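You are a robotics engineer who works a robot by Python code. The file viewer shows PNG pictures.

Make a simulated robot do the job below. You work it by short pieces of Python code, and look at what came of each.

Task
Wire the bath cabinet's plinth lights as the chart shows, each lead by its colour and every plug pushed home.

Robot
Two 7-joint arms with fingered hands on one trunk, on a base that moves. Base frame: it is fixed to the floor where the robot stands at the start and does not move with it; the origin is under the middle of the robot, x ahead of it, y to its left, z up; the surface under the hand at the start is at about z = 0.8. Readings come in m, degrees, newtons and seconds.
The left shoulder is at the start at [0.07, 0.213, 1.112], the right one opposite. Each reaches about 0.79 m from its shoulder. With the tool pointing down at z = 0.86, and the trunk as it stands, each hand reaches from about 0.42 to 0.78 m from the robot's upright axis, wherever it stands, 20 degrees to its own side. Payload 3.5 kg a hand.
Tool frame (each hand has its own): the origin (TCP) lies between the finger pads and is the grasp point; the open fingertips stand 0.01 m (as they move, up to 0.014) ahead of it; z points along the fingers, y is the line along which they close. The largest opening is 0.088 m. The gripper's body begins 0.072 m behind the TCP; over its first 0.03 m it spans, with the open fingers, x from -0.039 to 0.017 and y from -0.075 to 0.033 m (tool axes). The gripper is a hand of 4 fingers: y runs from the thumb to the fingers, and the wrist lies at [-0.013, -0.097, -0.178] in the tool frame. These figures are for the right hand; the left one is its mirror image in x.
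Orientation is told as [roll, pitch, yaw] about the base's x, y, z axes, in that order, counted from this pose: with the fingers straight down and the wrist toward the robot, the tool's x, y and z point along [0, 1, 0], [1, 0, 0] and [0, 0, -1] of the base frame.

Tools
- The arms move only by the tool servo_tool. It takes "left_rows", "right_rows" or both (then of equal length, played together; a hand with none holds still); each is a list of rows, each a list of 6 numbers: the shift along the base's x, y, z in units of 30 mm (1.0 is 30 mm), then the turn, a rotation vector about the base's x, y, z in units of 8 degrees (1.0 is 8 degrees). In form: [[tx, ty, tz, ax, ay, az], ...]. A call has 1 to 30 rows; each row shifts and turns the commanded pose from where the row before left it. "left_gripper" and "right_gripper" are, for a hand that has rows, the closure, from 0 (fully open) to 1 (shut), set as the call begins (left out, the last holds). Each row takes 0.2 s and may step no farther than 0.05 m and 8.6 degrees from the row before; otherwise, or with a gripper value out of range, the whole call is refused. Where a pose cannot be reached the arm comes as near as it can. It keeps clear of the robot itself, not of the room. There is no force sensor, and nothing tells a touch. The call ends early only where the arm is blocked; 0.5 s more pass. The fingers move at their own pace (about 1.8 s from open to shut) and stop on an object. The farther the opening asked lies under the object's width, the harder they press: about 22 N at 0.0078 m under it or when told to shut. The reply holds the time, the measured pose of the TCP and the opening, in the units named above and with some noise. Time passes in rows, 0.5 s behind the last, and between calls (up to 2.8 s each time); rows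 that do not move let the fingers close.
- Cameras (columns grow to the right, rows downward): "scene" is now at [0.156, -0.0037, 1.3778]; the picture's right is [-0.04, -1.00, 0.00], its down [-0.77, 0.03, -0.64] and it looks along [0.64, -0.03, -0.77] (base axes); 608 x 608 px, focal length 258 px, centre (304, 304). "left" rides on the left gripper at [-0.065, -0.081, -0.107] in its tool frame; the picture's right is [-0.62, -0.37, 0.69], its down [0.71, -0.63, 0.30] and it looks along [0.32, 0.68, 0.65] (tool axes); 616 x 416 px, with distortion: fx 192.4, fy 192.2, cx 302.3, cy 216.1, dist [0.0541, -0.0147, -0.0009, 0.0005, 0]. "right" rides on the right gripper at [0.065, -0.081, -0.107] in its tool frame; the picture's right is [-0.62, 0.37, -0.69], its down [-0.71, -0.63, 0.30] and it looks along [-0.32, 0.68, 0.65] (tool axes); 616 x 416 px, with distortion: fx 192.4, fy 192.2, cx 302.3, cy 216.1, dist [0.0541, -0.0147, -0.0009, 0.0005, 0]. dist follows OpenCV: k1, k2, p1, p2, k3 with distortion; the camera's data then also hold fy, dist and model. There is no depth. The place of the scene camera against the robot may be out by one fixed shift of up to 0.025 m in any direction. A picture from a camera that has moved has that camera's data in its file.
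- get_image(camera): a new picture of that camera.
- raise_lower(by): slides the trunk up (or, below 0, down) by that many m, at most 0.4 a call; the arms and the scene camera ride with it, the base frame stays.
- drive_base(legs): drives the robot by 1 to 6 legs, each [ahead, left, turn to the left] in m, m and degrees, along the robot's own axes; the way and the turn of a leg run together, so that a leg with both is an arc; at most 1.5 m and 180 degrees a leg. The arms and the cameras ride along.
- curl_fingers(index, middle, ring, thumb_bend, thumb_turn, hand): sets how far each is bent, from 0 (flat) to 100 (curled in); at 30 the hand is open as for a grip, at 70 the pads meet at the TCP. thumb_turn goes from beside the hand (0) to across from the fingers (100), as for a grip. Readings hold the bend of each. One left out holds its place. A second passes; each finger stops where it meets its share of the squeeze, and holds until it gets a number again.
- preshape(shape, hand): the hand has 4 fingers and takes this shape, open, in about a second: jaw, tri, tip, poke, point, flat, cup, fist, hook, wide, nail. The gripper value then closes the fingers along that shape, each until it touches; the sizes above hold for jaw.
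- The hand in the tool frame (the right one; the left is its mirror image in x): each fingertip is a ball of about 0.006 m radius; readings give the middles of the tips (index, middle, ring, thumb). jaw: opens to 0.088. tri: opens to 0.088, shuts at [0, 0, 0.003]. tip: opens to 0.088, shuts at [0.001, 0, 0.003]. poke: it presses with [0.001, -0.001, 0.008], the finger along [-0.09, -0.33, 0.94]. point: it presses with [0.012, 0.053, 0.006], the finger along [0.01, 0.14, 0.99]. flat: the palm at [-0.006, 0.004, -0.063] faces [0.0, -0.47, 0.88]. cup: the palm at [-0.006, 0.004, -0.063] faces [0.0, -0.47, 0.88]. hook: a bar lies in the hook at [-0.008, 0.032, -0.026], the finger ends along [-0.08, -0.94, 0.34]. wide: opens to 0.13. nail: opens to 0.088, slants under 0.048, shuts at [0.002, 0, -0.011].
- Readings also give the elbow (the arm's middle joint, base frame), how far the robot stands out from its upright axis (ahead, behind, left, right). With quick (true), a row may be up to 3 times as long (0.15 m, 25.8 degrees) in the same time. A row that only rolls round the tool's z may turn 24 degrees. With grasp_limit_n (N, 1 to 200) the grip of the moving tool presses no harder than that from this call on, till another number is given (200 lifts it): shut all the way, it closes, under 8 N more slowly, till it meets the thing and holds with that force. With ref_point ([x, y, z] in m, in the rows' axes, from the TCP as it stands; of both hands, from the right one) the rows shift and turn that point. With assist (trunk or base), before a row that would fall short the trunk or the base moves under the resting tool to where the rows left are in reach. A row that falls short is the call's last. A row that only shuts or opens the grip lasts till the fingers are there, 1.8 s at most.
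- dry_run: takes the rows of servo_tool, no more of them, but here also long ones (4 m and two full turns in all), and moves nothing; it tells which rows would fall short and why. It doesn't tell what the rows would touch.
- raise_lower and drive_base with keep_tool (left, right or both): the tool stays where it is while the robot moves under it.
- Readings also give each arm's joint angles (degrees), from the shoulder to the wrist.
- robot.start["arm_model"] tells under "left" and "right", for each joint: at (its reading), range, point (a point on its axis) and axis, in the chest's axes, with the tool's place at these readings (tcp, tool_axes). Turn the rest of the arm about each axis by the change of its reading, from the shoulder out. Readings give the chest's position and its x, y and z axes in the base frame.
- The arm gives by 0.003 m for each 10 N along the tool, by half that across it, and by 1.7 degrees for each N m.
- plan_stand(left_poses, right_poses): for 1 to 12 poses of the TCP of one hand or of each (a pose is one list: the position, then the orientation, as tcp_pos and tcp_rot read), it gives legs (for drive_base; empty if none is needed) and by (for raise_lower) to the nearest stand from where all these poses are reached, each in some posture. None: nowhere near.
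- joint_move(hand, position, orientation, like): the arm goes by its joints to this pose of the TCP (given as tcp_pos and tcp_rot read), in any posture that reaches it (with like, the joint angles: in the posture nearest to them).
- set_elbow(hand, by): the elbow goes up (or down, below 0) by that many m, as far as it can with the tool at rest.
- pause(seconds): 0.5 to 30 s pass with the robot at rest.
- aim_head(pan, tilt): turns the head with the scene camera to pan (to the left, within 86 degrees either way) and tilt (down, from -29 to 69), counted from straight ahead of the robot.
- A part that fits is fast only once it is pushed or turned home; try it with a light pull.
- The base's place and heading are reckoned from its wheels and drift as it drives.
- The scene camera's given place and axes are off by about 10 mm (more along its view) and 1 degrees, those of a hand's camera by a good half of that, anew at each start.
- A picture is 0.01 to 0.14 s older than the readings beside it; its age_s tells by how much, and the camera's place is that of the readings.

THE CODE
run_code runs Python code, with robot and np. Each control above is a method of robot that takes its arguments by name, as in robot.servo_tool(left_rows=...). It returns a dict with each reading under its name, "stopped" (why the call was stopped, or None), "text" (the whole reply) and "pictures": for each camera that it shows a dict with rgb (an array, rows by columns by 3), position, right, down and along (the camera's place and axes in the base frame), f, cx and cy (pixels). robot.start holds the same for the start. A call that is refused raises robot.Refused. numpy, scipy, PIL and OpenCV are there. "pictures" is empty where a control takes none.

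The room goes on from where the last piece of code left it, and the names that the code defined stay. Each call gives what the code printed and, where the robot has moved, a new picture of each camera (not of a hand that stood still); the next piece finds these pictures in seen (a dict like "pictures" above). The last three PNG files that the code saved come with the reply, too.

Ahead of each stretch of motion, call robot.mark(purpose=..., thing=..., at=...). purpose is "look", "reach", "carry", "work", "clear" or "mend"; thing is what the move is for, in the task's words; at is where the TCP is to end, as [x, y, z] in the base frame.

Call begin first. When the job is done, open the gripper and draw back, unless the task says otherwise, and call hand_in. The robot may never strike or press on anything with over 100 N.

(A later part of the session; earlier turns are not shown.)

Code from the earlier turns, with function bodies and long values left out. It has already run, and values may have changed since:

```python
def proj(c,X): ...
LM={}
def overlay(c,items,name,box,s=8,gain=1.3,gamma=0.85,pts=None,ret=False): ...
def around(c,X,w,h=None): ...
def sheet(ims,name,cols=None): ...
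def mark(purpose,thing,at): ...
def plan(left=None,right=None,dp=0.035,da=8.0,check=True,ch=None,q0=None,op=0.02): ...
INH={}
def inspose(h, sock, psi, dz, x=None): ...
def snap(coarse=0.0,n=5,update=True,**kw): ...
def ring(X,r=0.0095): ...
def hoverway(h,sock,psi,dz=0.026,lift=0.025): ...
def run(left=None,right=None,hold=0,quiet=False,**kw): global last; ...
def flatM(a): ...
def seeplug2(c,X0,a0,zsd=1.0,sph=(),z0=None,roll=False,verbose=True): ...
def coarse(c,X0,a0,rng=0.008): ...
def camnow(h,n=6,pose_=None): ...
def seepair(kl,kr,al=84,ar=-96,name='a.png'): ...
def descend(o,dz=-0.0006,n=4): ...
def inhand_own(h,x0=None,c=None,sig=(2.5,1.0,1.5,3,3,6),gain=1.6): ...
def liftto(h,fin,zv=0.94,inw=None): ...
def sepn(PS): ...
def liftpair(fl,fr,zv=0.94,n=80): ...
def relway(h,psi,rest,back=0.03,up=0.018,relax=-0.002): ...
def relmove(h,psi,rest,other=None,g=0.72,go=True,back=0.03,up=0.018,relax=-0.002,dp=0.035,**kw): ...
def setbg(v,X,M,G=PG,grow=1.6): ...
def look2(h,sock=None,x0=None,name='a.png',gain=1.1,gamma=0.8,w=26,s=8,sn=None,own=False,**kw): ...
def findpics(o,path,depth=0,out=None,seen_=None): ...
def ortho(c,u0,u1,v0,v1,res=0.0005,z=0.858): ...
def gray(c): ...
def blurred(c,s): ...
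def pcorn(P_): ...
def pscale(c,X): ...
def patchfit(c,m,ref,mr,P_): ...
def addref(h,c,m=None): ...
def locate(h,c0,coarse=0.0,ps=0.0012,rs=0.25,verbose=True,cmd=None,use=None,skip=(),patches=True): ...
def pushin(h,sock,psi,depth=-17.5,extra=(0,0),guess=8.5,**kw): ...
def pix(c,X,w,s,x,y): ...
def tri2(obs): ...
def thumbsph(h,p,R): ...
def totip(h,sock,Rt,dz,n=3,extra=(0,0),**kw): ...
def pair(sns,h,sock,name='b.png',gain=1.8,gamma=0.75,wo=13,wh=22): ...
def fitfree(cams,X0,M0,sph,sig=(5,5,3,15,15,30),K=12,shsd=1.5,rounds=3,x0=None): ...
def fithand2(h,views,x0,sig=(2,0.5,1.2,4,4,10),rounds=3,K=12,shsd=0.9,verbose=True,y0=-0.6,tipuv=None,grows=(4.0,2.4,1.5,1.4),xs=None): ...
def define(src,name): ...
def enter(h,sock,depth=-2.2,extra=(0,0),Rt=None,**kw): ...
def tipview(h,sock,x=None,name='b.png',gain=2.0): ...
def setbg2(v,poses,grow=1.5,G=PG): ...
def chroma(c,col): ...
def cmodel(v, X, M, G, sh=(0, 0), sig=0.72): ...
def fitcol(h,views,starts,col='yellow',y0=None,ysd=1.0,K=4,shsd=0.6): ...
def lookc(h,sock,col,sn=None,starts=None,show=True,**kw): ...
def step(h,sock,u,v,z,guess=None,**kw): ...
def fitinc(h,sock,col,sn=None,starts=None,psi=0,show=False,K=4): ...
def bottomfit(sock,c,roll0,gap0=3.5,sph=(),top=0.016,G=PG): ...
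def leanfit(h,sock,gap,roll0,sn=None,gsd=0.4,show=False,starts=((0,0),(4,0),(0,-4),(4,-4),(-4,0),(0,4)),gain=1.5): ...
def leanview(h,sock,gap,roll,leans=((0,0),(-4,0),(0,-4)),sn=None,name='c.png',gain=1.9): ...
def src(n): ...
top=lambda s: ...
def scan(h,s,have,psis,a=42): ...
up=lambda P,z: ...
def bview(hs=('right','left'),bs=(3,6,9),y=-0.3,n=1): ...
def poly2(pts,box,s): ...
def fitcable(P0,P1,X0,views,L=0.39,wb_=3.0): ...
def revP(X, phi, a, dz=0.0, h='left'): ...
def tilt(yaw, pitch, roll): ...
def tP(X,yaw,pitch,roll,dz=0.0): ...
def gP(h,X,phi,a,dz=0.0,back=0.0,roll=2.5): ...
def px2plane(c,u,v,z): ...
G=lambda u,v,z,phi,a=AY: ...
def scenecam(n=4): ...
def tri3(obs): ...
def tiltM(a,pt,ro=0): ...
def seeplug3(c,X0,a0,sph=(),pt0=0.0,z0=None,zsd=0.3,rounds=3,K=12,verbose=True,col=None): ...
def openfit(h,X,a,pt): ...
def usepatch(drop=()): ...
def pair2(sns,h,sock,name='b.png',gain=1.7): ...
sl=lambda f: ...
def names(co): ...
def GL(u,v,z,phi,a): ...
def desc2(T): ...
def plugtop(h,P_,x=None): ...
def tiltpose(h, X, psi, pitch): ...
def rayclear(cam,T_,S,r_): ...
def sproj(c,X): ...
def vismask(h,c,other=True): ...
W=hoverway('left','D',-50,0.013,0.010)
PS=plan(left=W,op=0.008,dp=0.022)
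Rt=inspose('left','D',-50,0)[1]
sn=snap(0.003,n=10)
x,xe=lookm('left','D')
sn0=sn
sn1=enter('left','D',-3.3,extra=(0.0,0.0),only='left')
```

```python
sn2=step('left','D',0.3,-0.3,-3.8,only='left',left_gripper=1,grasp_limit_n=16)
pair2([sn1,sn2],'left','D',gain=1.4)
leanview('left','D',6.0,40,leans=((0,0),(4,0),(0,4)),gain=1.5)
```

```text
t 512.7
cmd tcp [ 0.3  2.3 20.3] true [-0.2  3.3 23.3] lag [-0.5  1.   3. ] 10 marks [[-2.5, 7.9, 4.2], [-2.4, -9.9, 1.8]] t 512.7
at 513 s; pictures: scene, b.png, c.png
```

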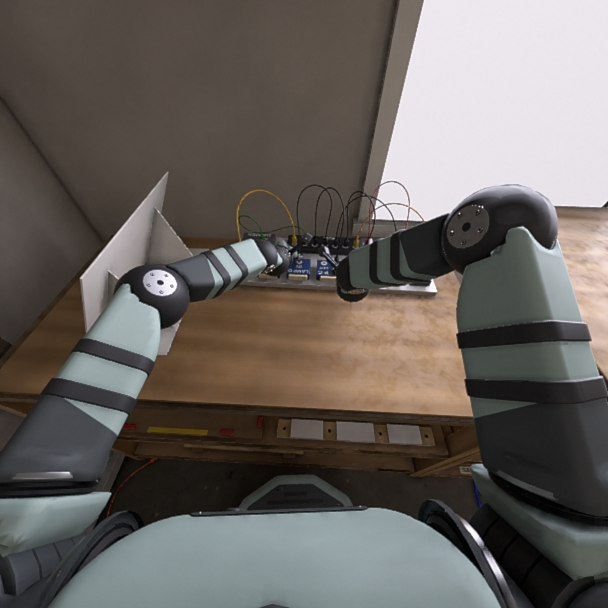

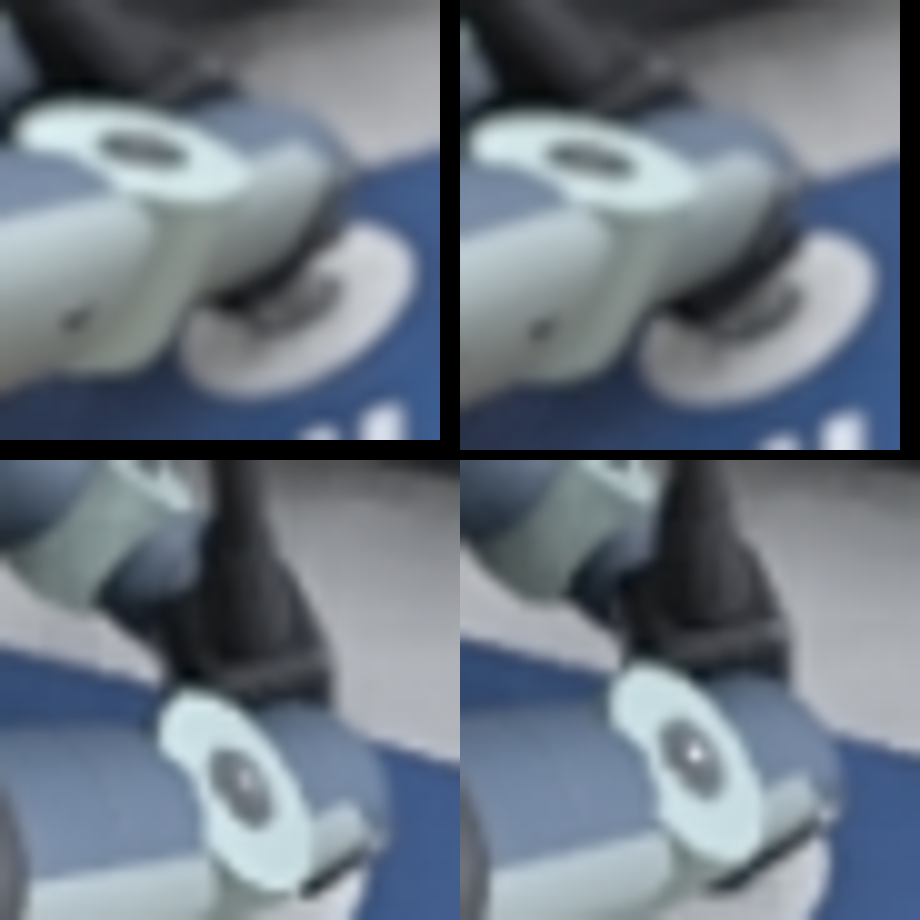

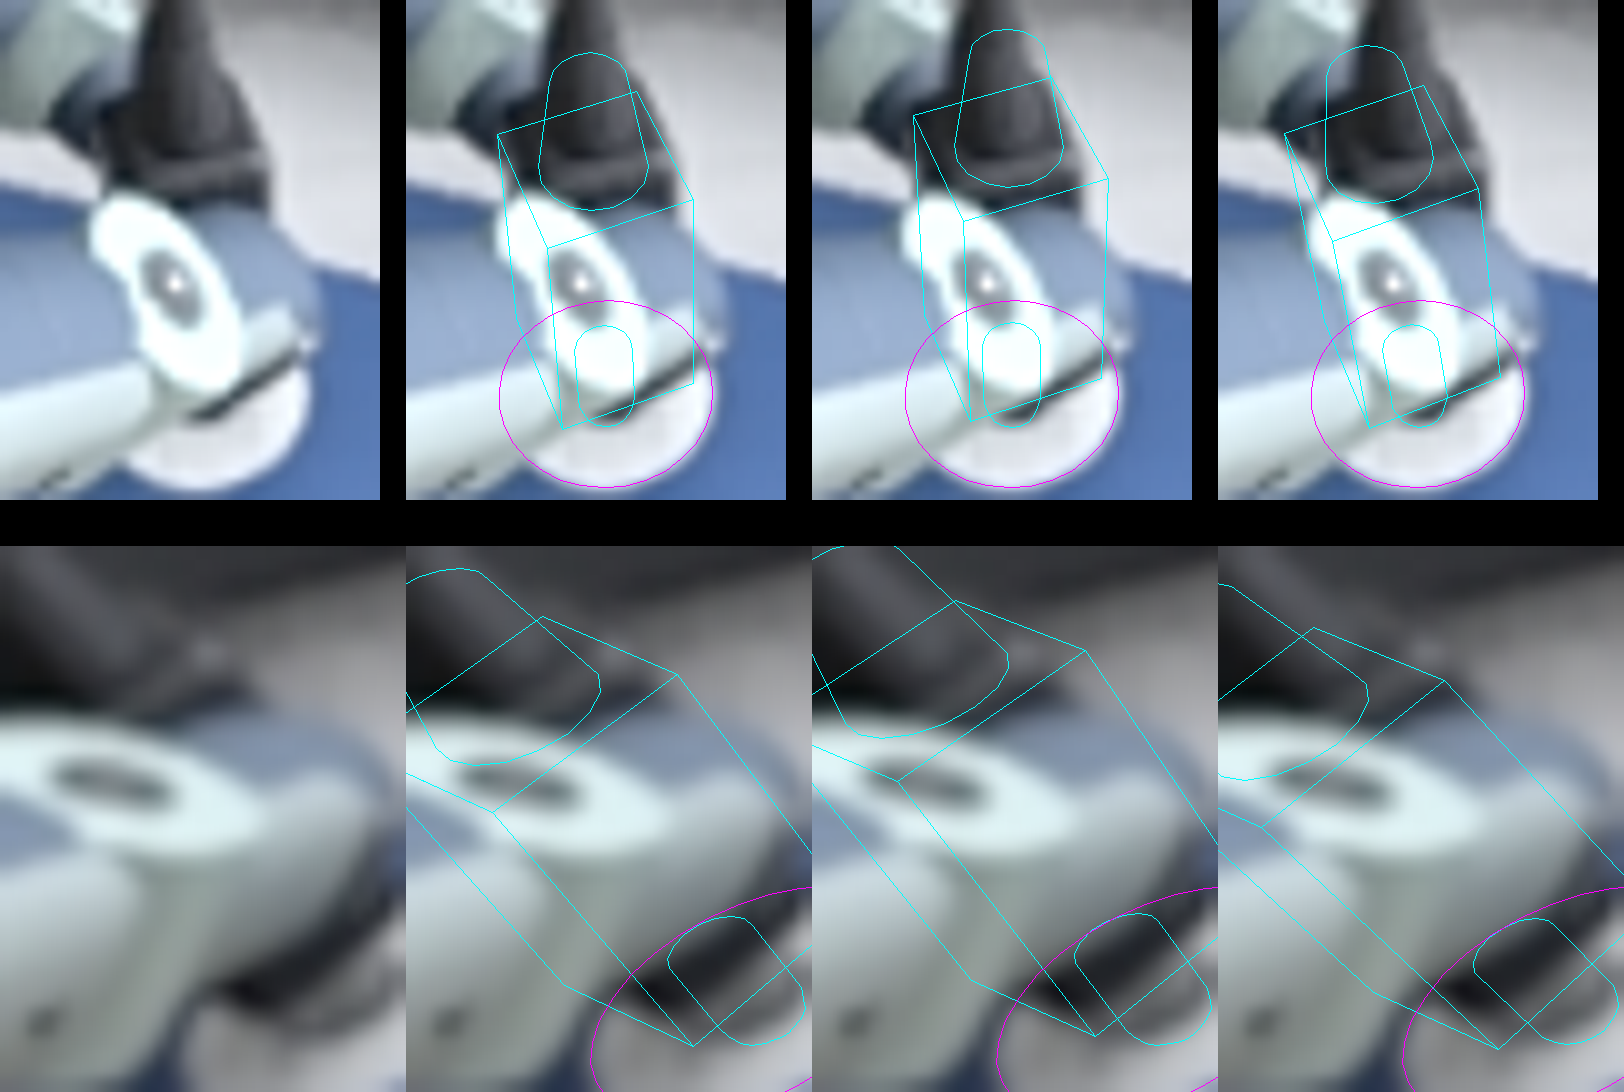

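```python
sn2=snap(0.002,n=12)
x2,xe=lookm('left','D',gain=1.3);tipview('left','D',x2,gain=1.5)
ims=[]
for s_ in(sn0,sn1,sn2):
    c=s_['right']['c'];ims.append(overlay(c,[proj(c,ring(LM['D'],0.003))],'',around(c,LM['D']+[0,0,0.004],14),18,gain=1.6,gamma=0.8,ret=True))
sheet(ims,'c.png')
```

```text
left loc d [-0.  0. -0.] [-0.06 -0.1  -0.01] sd [0.16 0.15 0.27] Co dt cot cit cin-1 cin+1 dn-1 dn+1 en-1 dimmern-1 hubn-1 rms 0.07
right loc d [-0. -0.  0.] [ 0.02 -0.    0.01] sd [0.39 0.33 0.48] D Co dt cot cit cin+1 dn-1 dn+1 rms 0.14
edge fit [-1.1 -1.9 -0.1 42.3 -1.8 -1.5] [15.1 -2.5 16.7] y0 -1.0
  cost 1961 edge 206 [ 3.1 -0.5  1.  46.4 -0.1  7.2] tip [16.2 -0.5 21.5]
  cost 2032 edge 205 [ 3.1 -0.4  0.9 46.   0.4  6.8] tip [16.4 -0.2 21.3]
  cost 2038 edge 211 [ 2.6 -0.3  0.9 45.3 -1.8  7.4] tip [16.3 -1.1 20.7]
  cost 2085 edge 204 [ 3.4 -0.4  1.1 46.6  0.4  7. ] tip [16.3 -0.2 21.8]
edge tip-socket (u,v,z) mm [-1.1   0.57  0.85] lean deg [-2.3  0.3]
fit tip-socket (u,v,z) mm [ 2.22 -0.18 -3.34] lean deg [ 1.7 -1.7]
at 513 s; pictures: a.png, b.png, c.png
```

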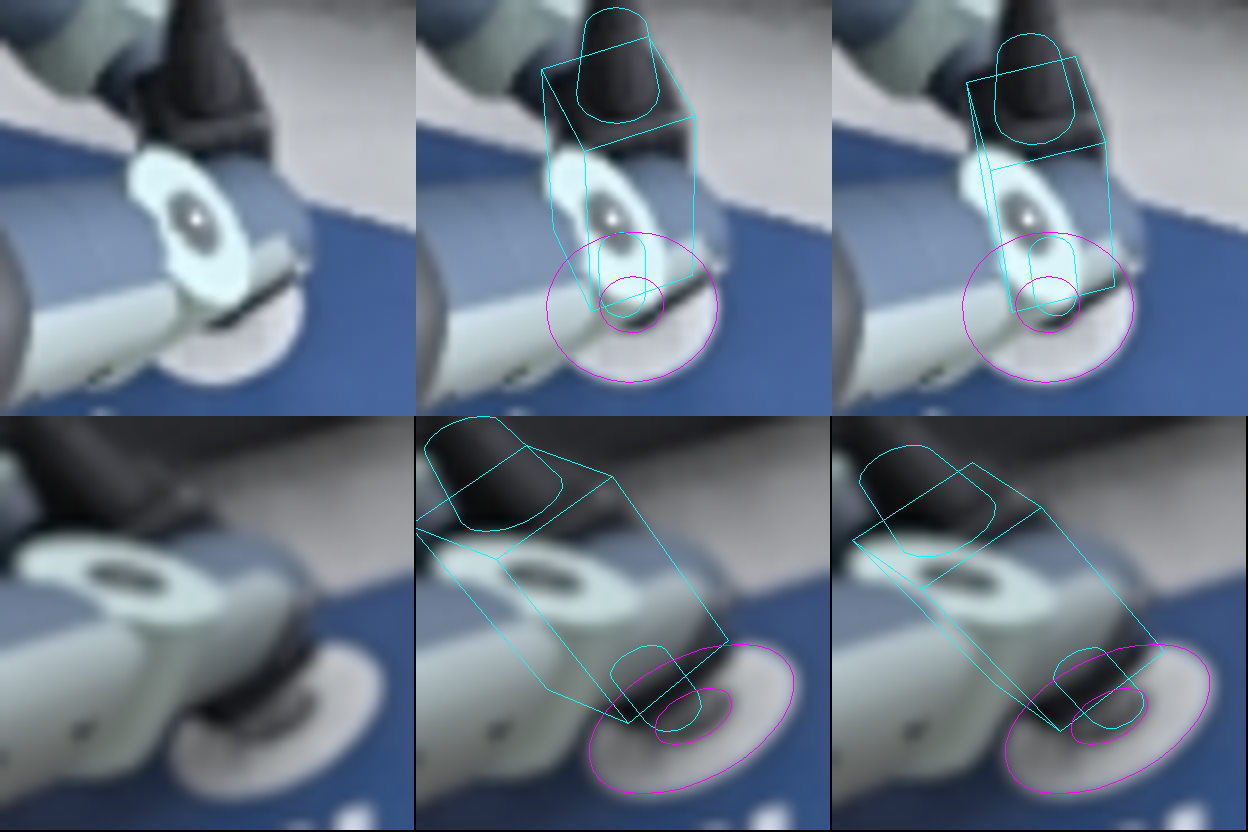

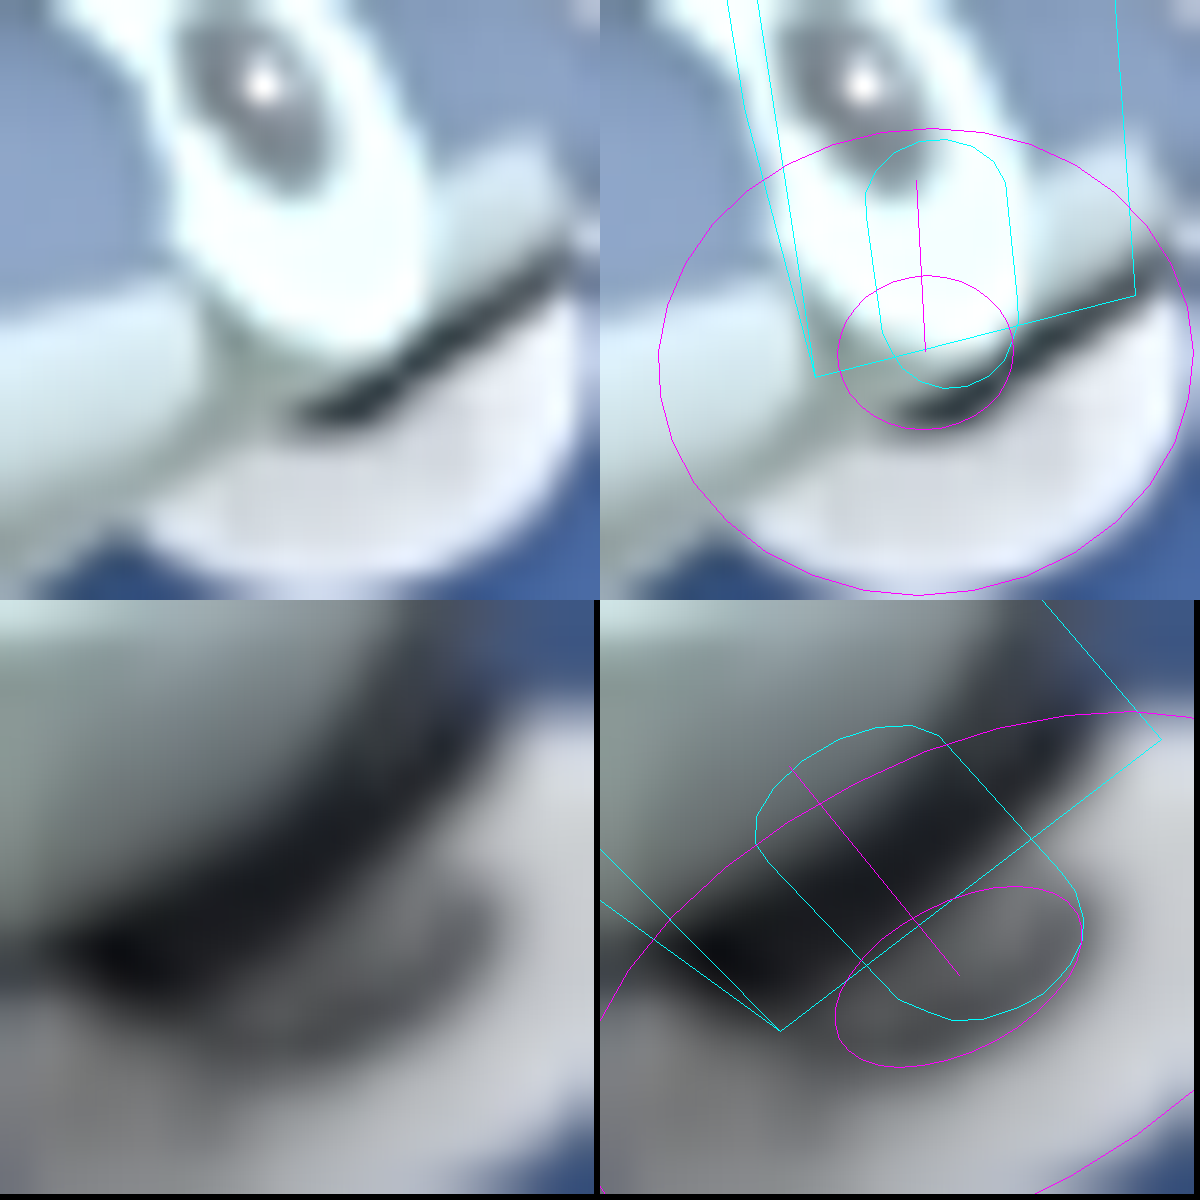

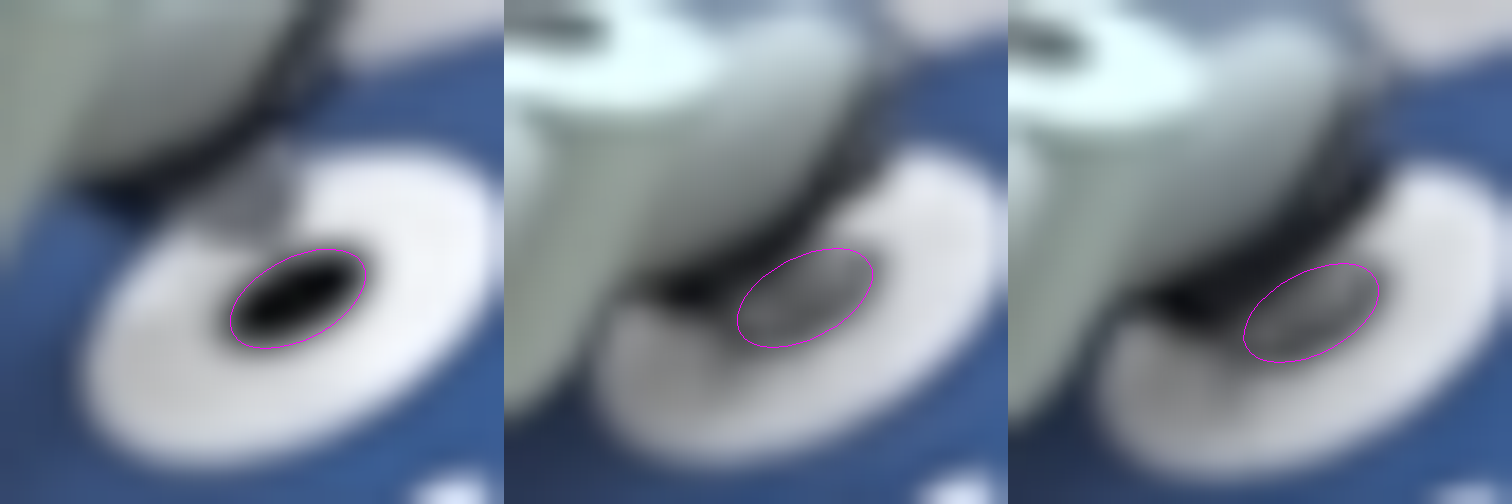

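```python
sn3=step('left','D',-1.4,-1.2,-4.2,only='left',left_gripper=1,grasp_limit_n=22)
pair2([sn2,sn3],'left','D',gain=1.4)
leanview('left','D',4.0,40,leans=((0,0),(4,0),(0,4)),gain=1.5)
```

```text
t 513.7
cmd tcp [-1.1  1.1 16.1] true [ 0.4  3.3 22.2] lag [1.5 2.2 6.1] 8 marks [[-0.8, 8.0, 3.9], [-3.4, -8.5, 2.0]] t 513.7
at 514 s; pictures: scene, b.png, c.png
```

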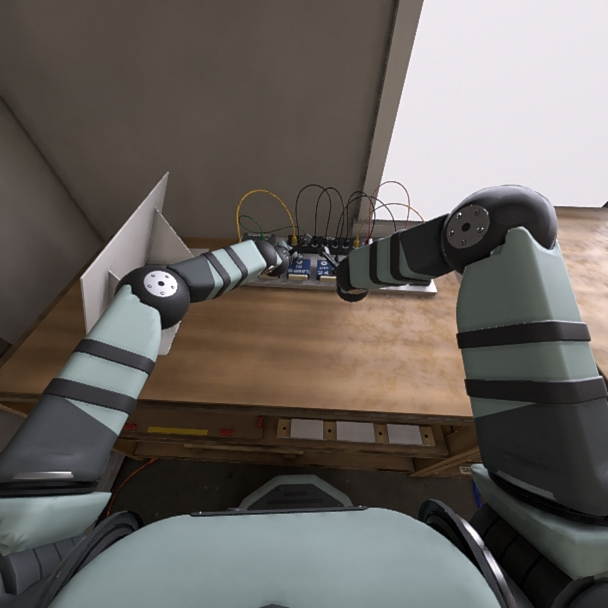

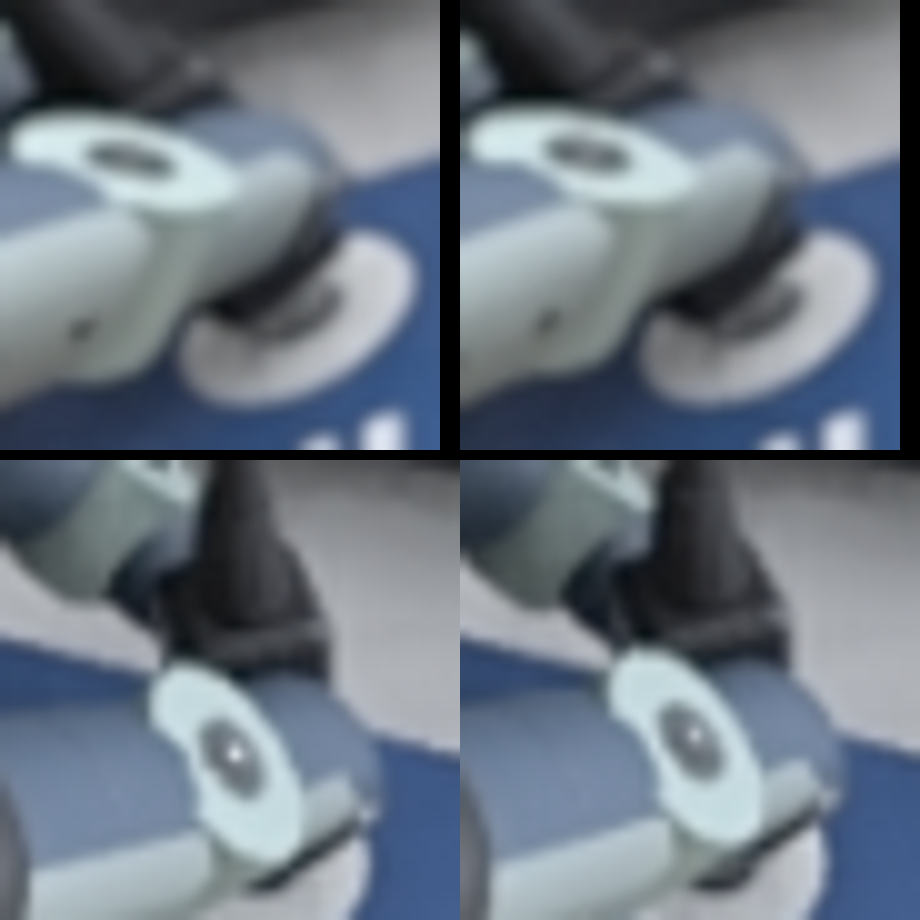

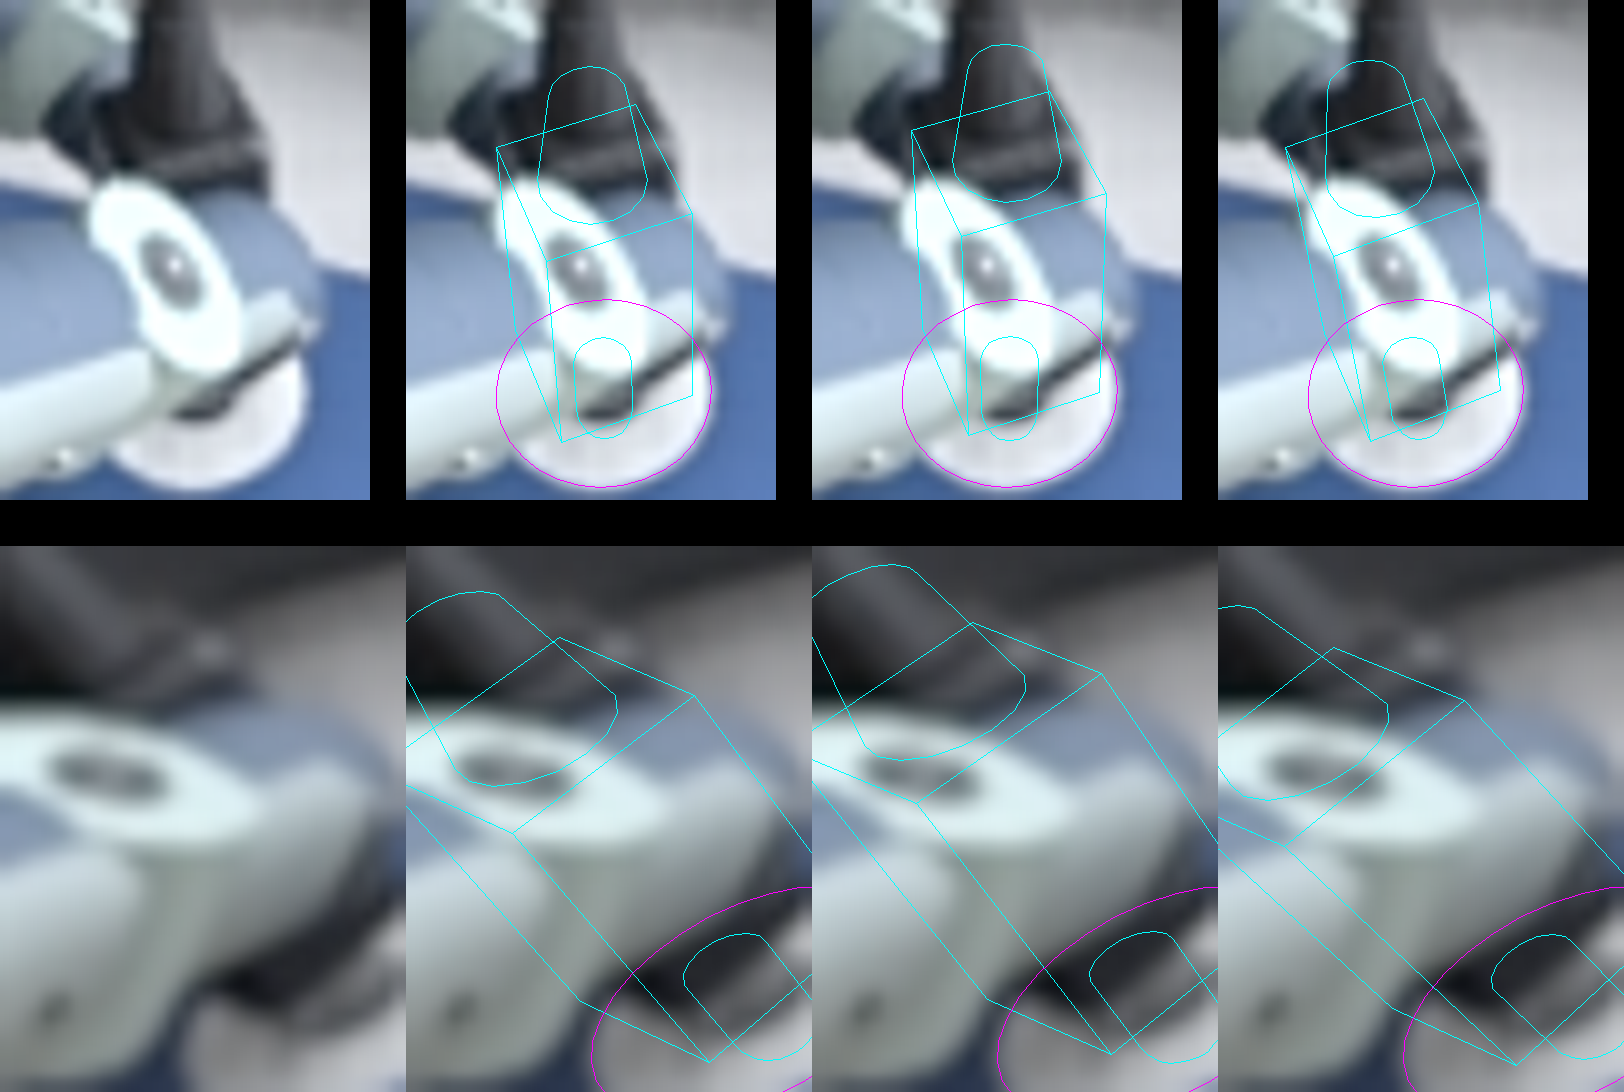

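```python
sn4=step('left','D',-2.2,-2.0,-0.6,only='left',guess=-1.0)
pair2([sn3,sn4],'left','D',gain=1.4)
leanview('left','D',7.0,40,leans=((0,0),(4,0),(0,4)),gain=1.5)
```

```text
t 514.7
cmd tcp [-3.3 -0.9 15.5] true [-1.6  1.7 21.7] lag [1.7 2.6 6.2] 9 marks [[-0.8, 8.0, 3.9], [-0.9, -9.4, 1.1]] t 514.7
at 515 s; pictures: scene, b.png, c.png
```

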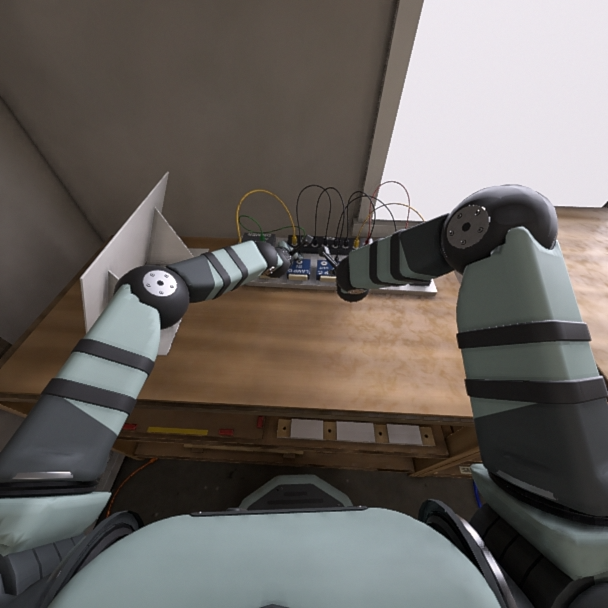

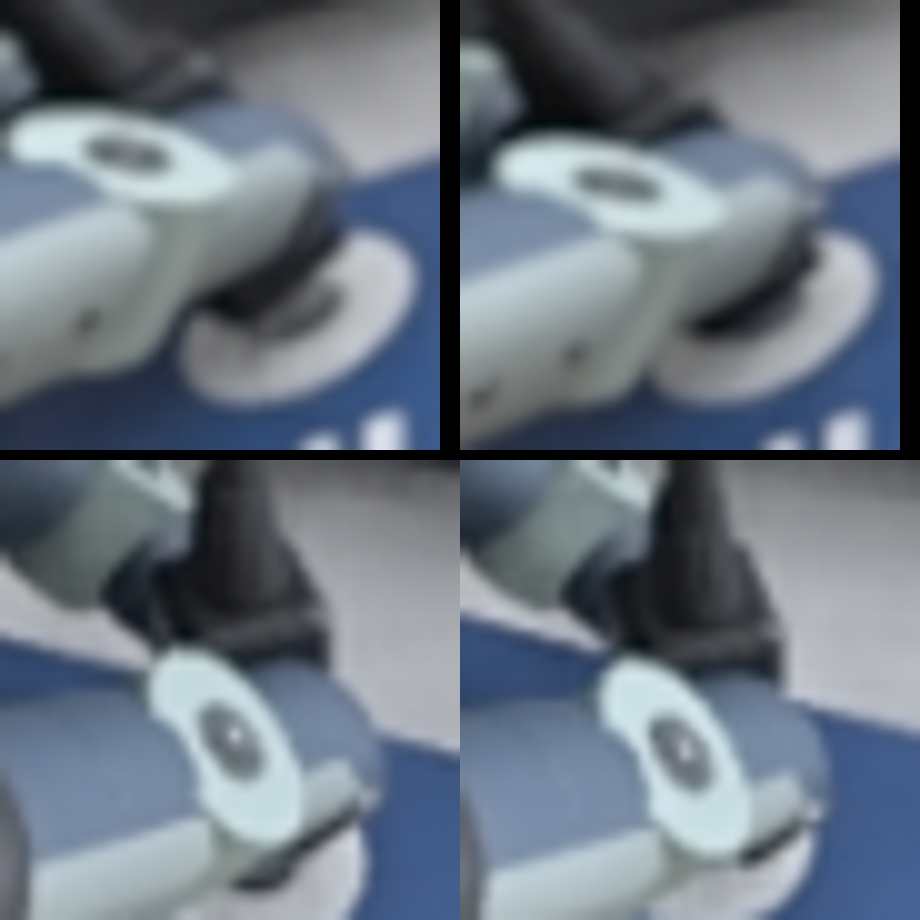

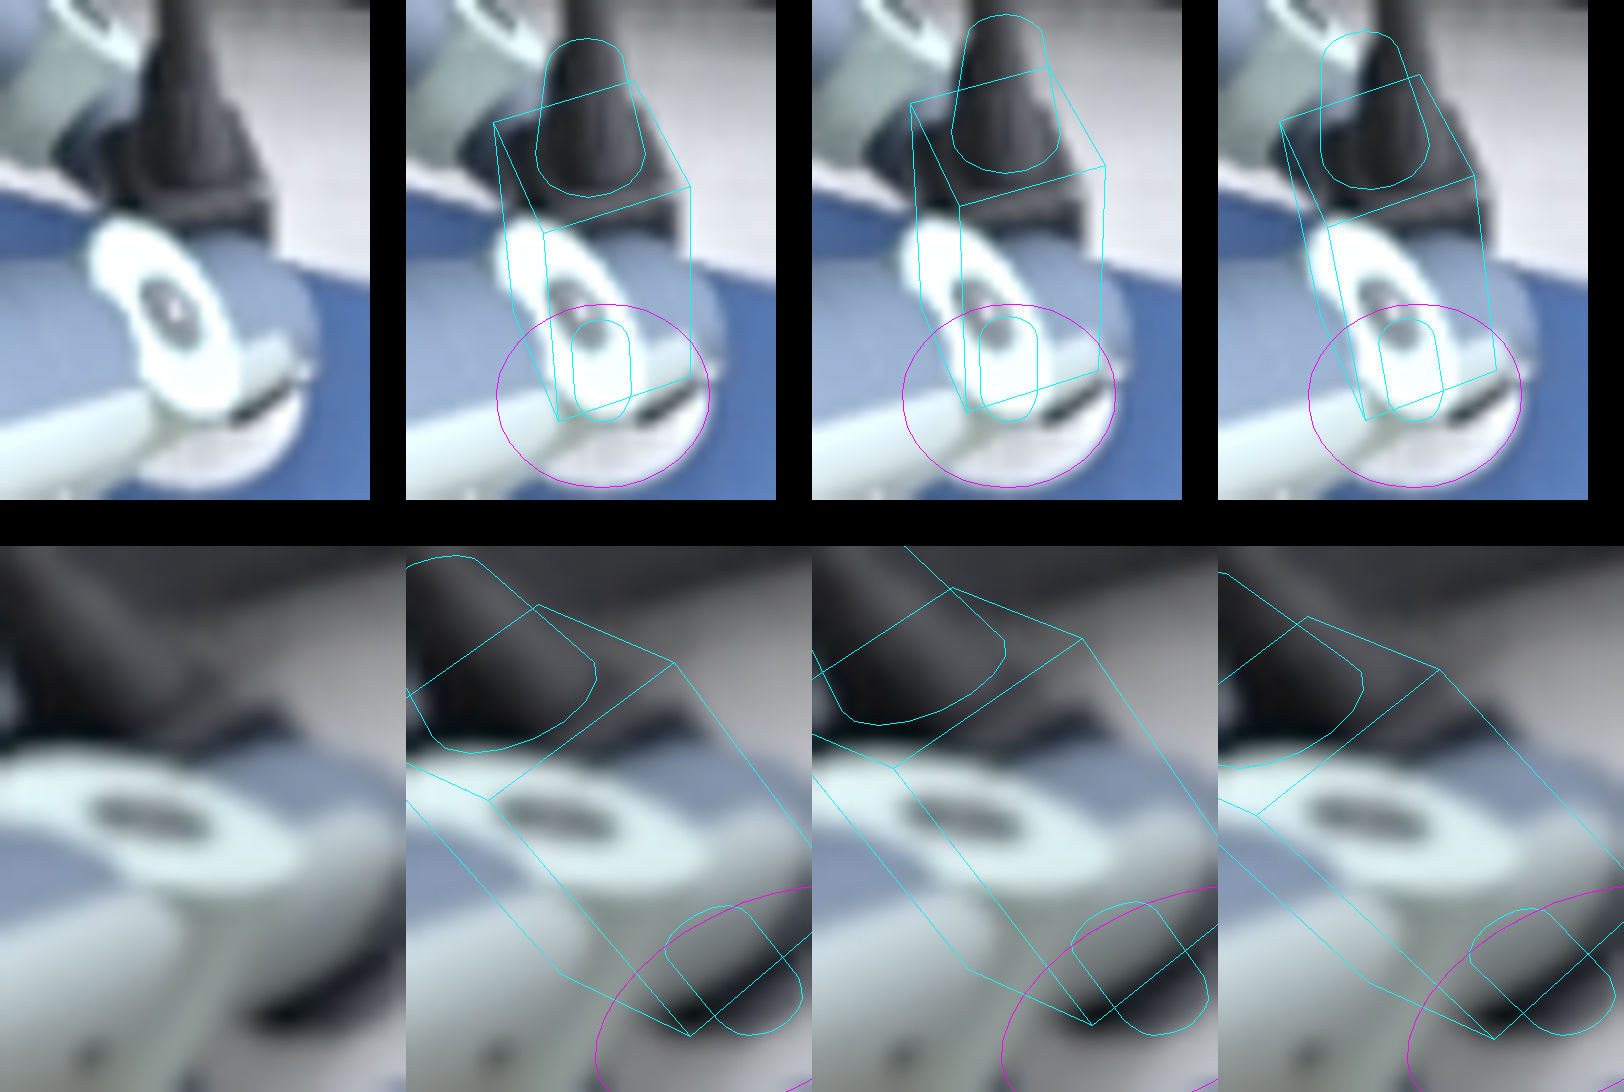

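```python
sn5=stroke('left','D',-0.5,-0.5,-8.5,guess=-5)
pair2([sn4,sn5],'left','D',gain=1.4)
leanview('left','D',1.0,40,leans=((0,0),(4,0),(0,4)),gain=1.5)
```

```text
t 515.8
cmd tcp [-3.8 -1.4  7. ] true [-2.2  0.2 17.5] lag [ 1.6  1.6 10.5] 7 marks [[-1.4, 8.1, 4.1], [1.1, -8.9, 0.3]] t 515.8
at 516 s; pictures: scene, left, b.png, c.png
```

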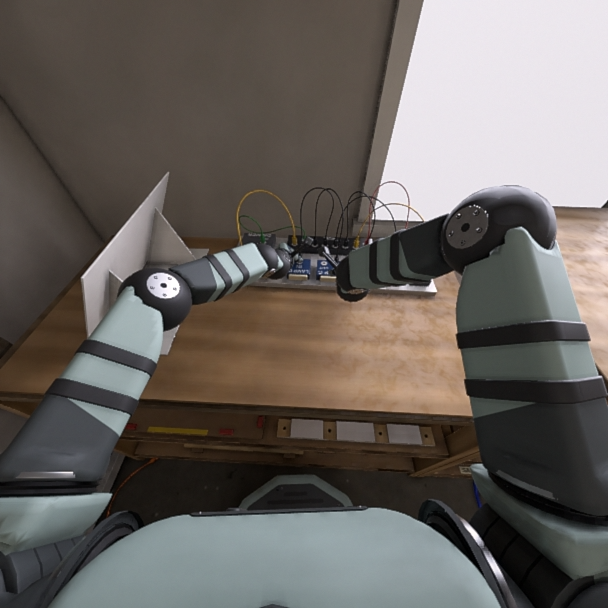

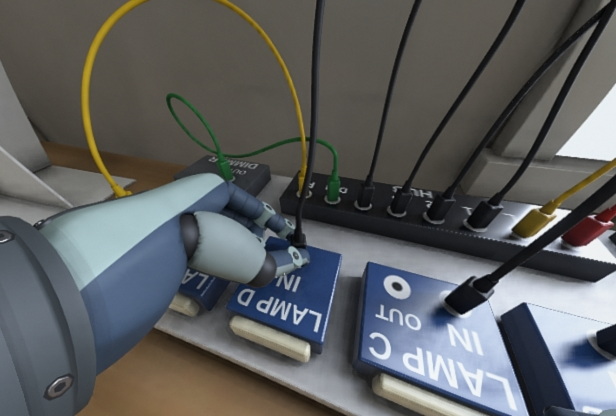

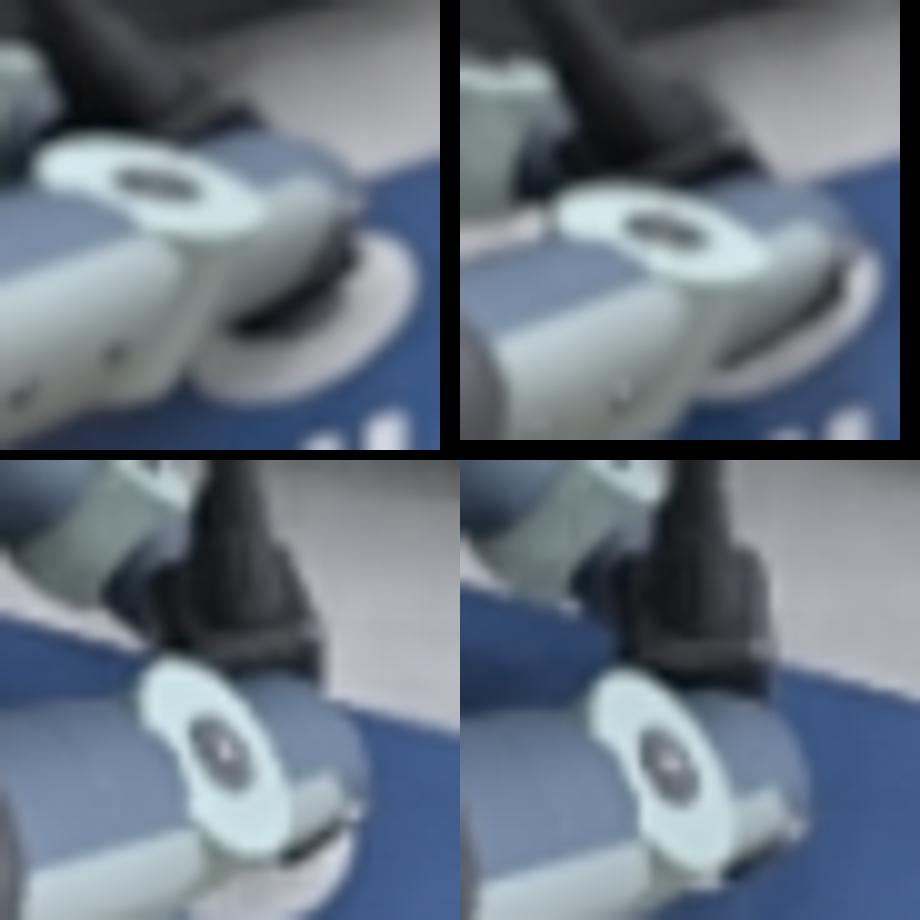

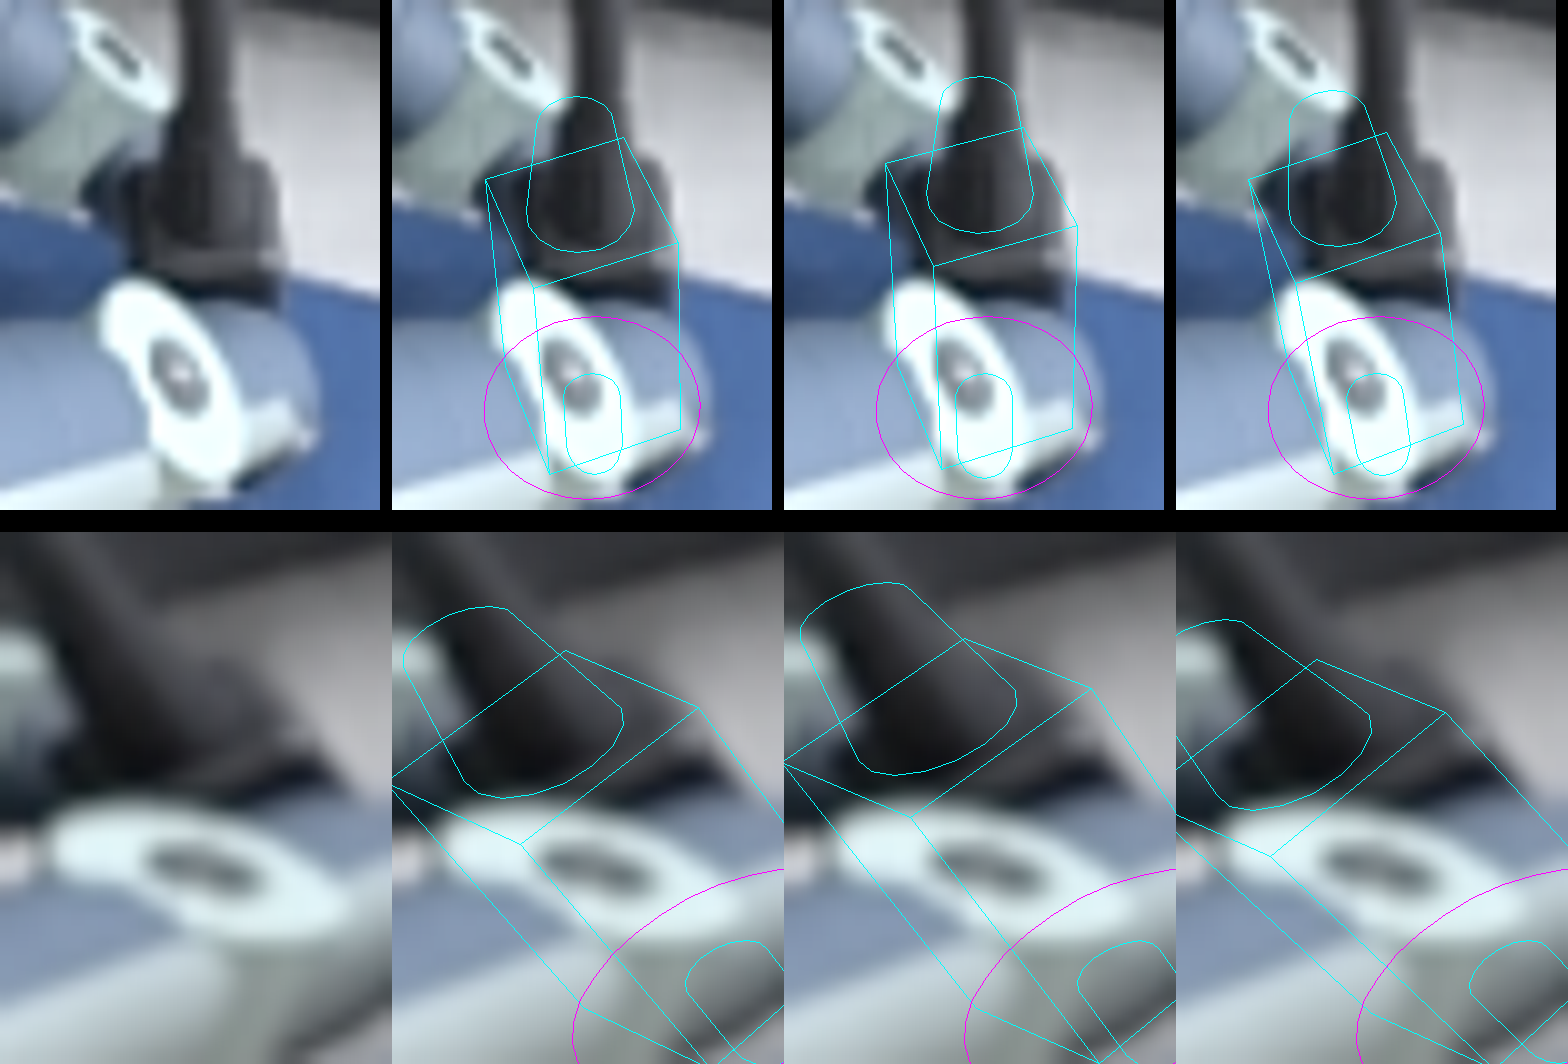

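```python
sn6=step('left','D',1.0,1.5,-0.3,only='left',guess=-0.2)
pair2([sn5,sn6],'left','D',gain=1.4)
leanview('left','D',1.0,28,leans=((0,0),(3,0),(0,-3)),gain=1.5)
```

```text
t 517.1
cmd tcp [-2.8  0.1  6.7] true [-2.1  1.3 17.2] lag [ 0.7  1.2 10.5] 8 marks [[-1.4, 8.1, 4.1], [-0.2, -8.7, 1.4]] t 517.1
at 517 s; pictures: scene, b.png, c.png
```

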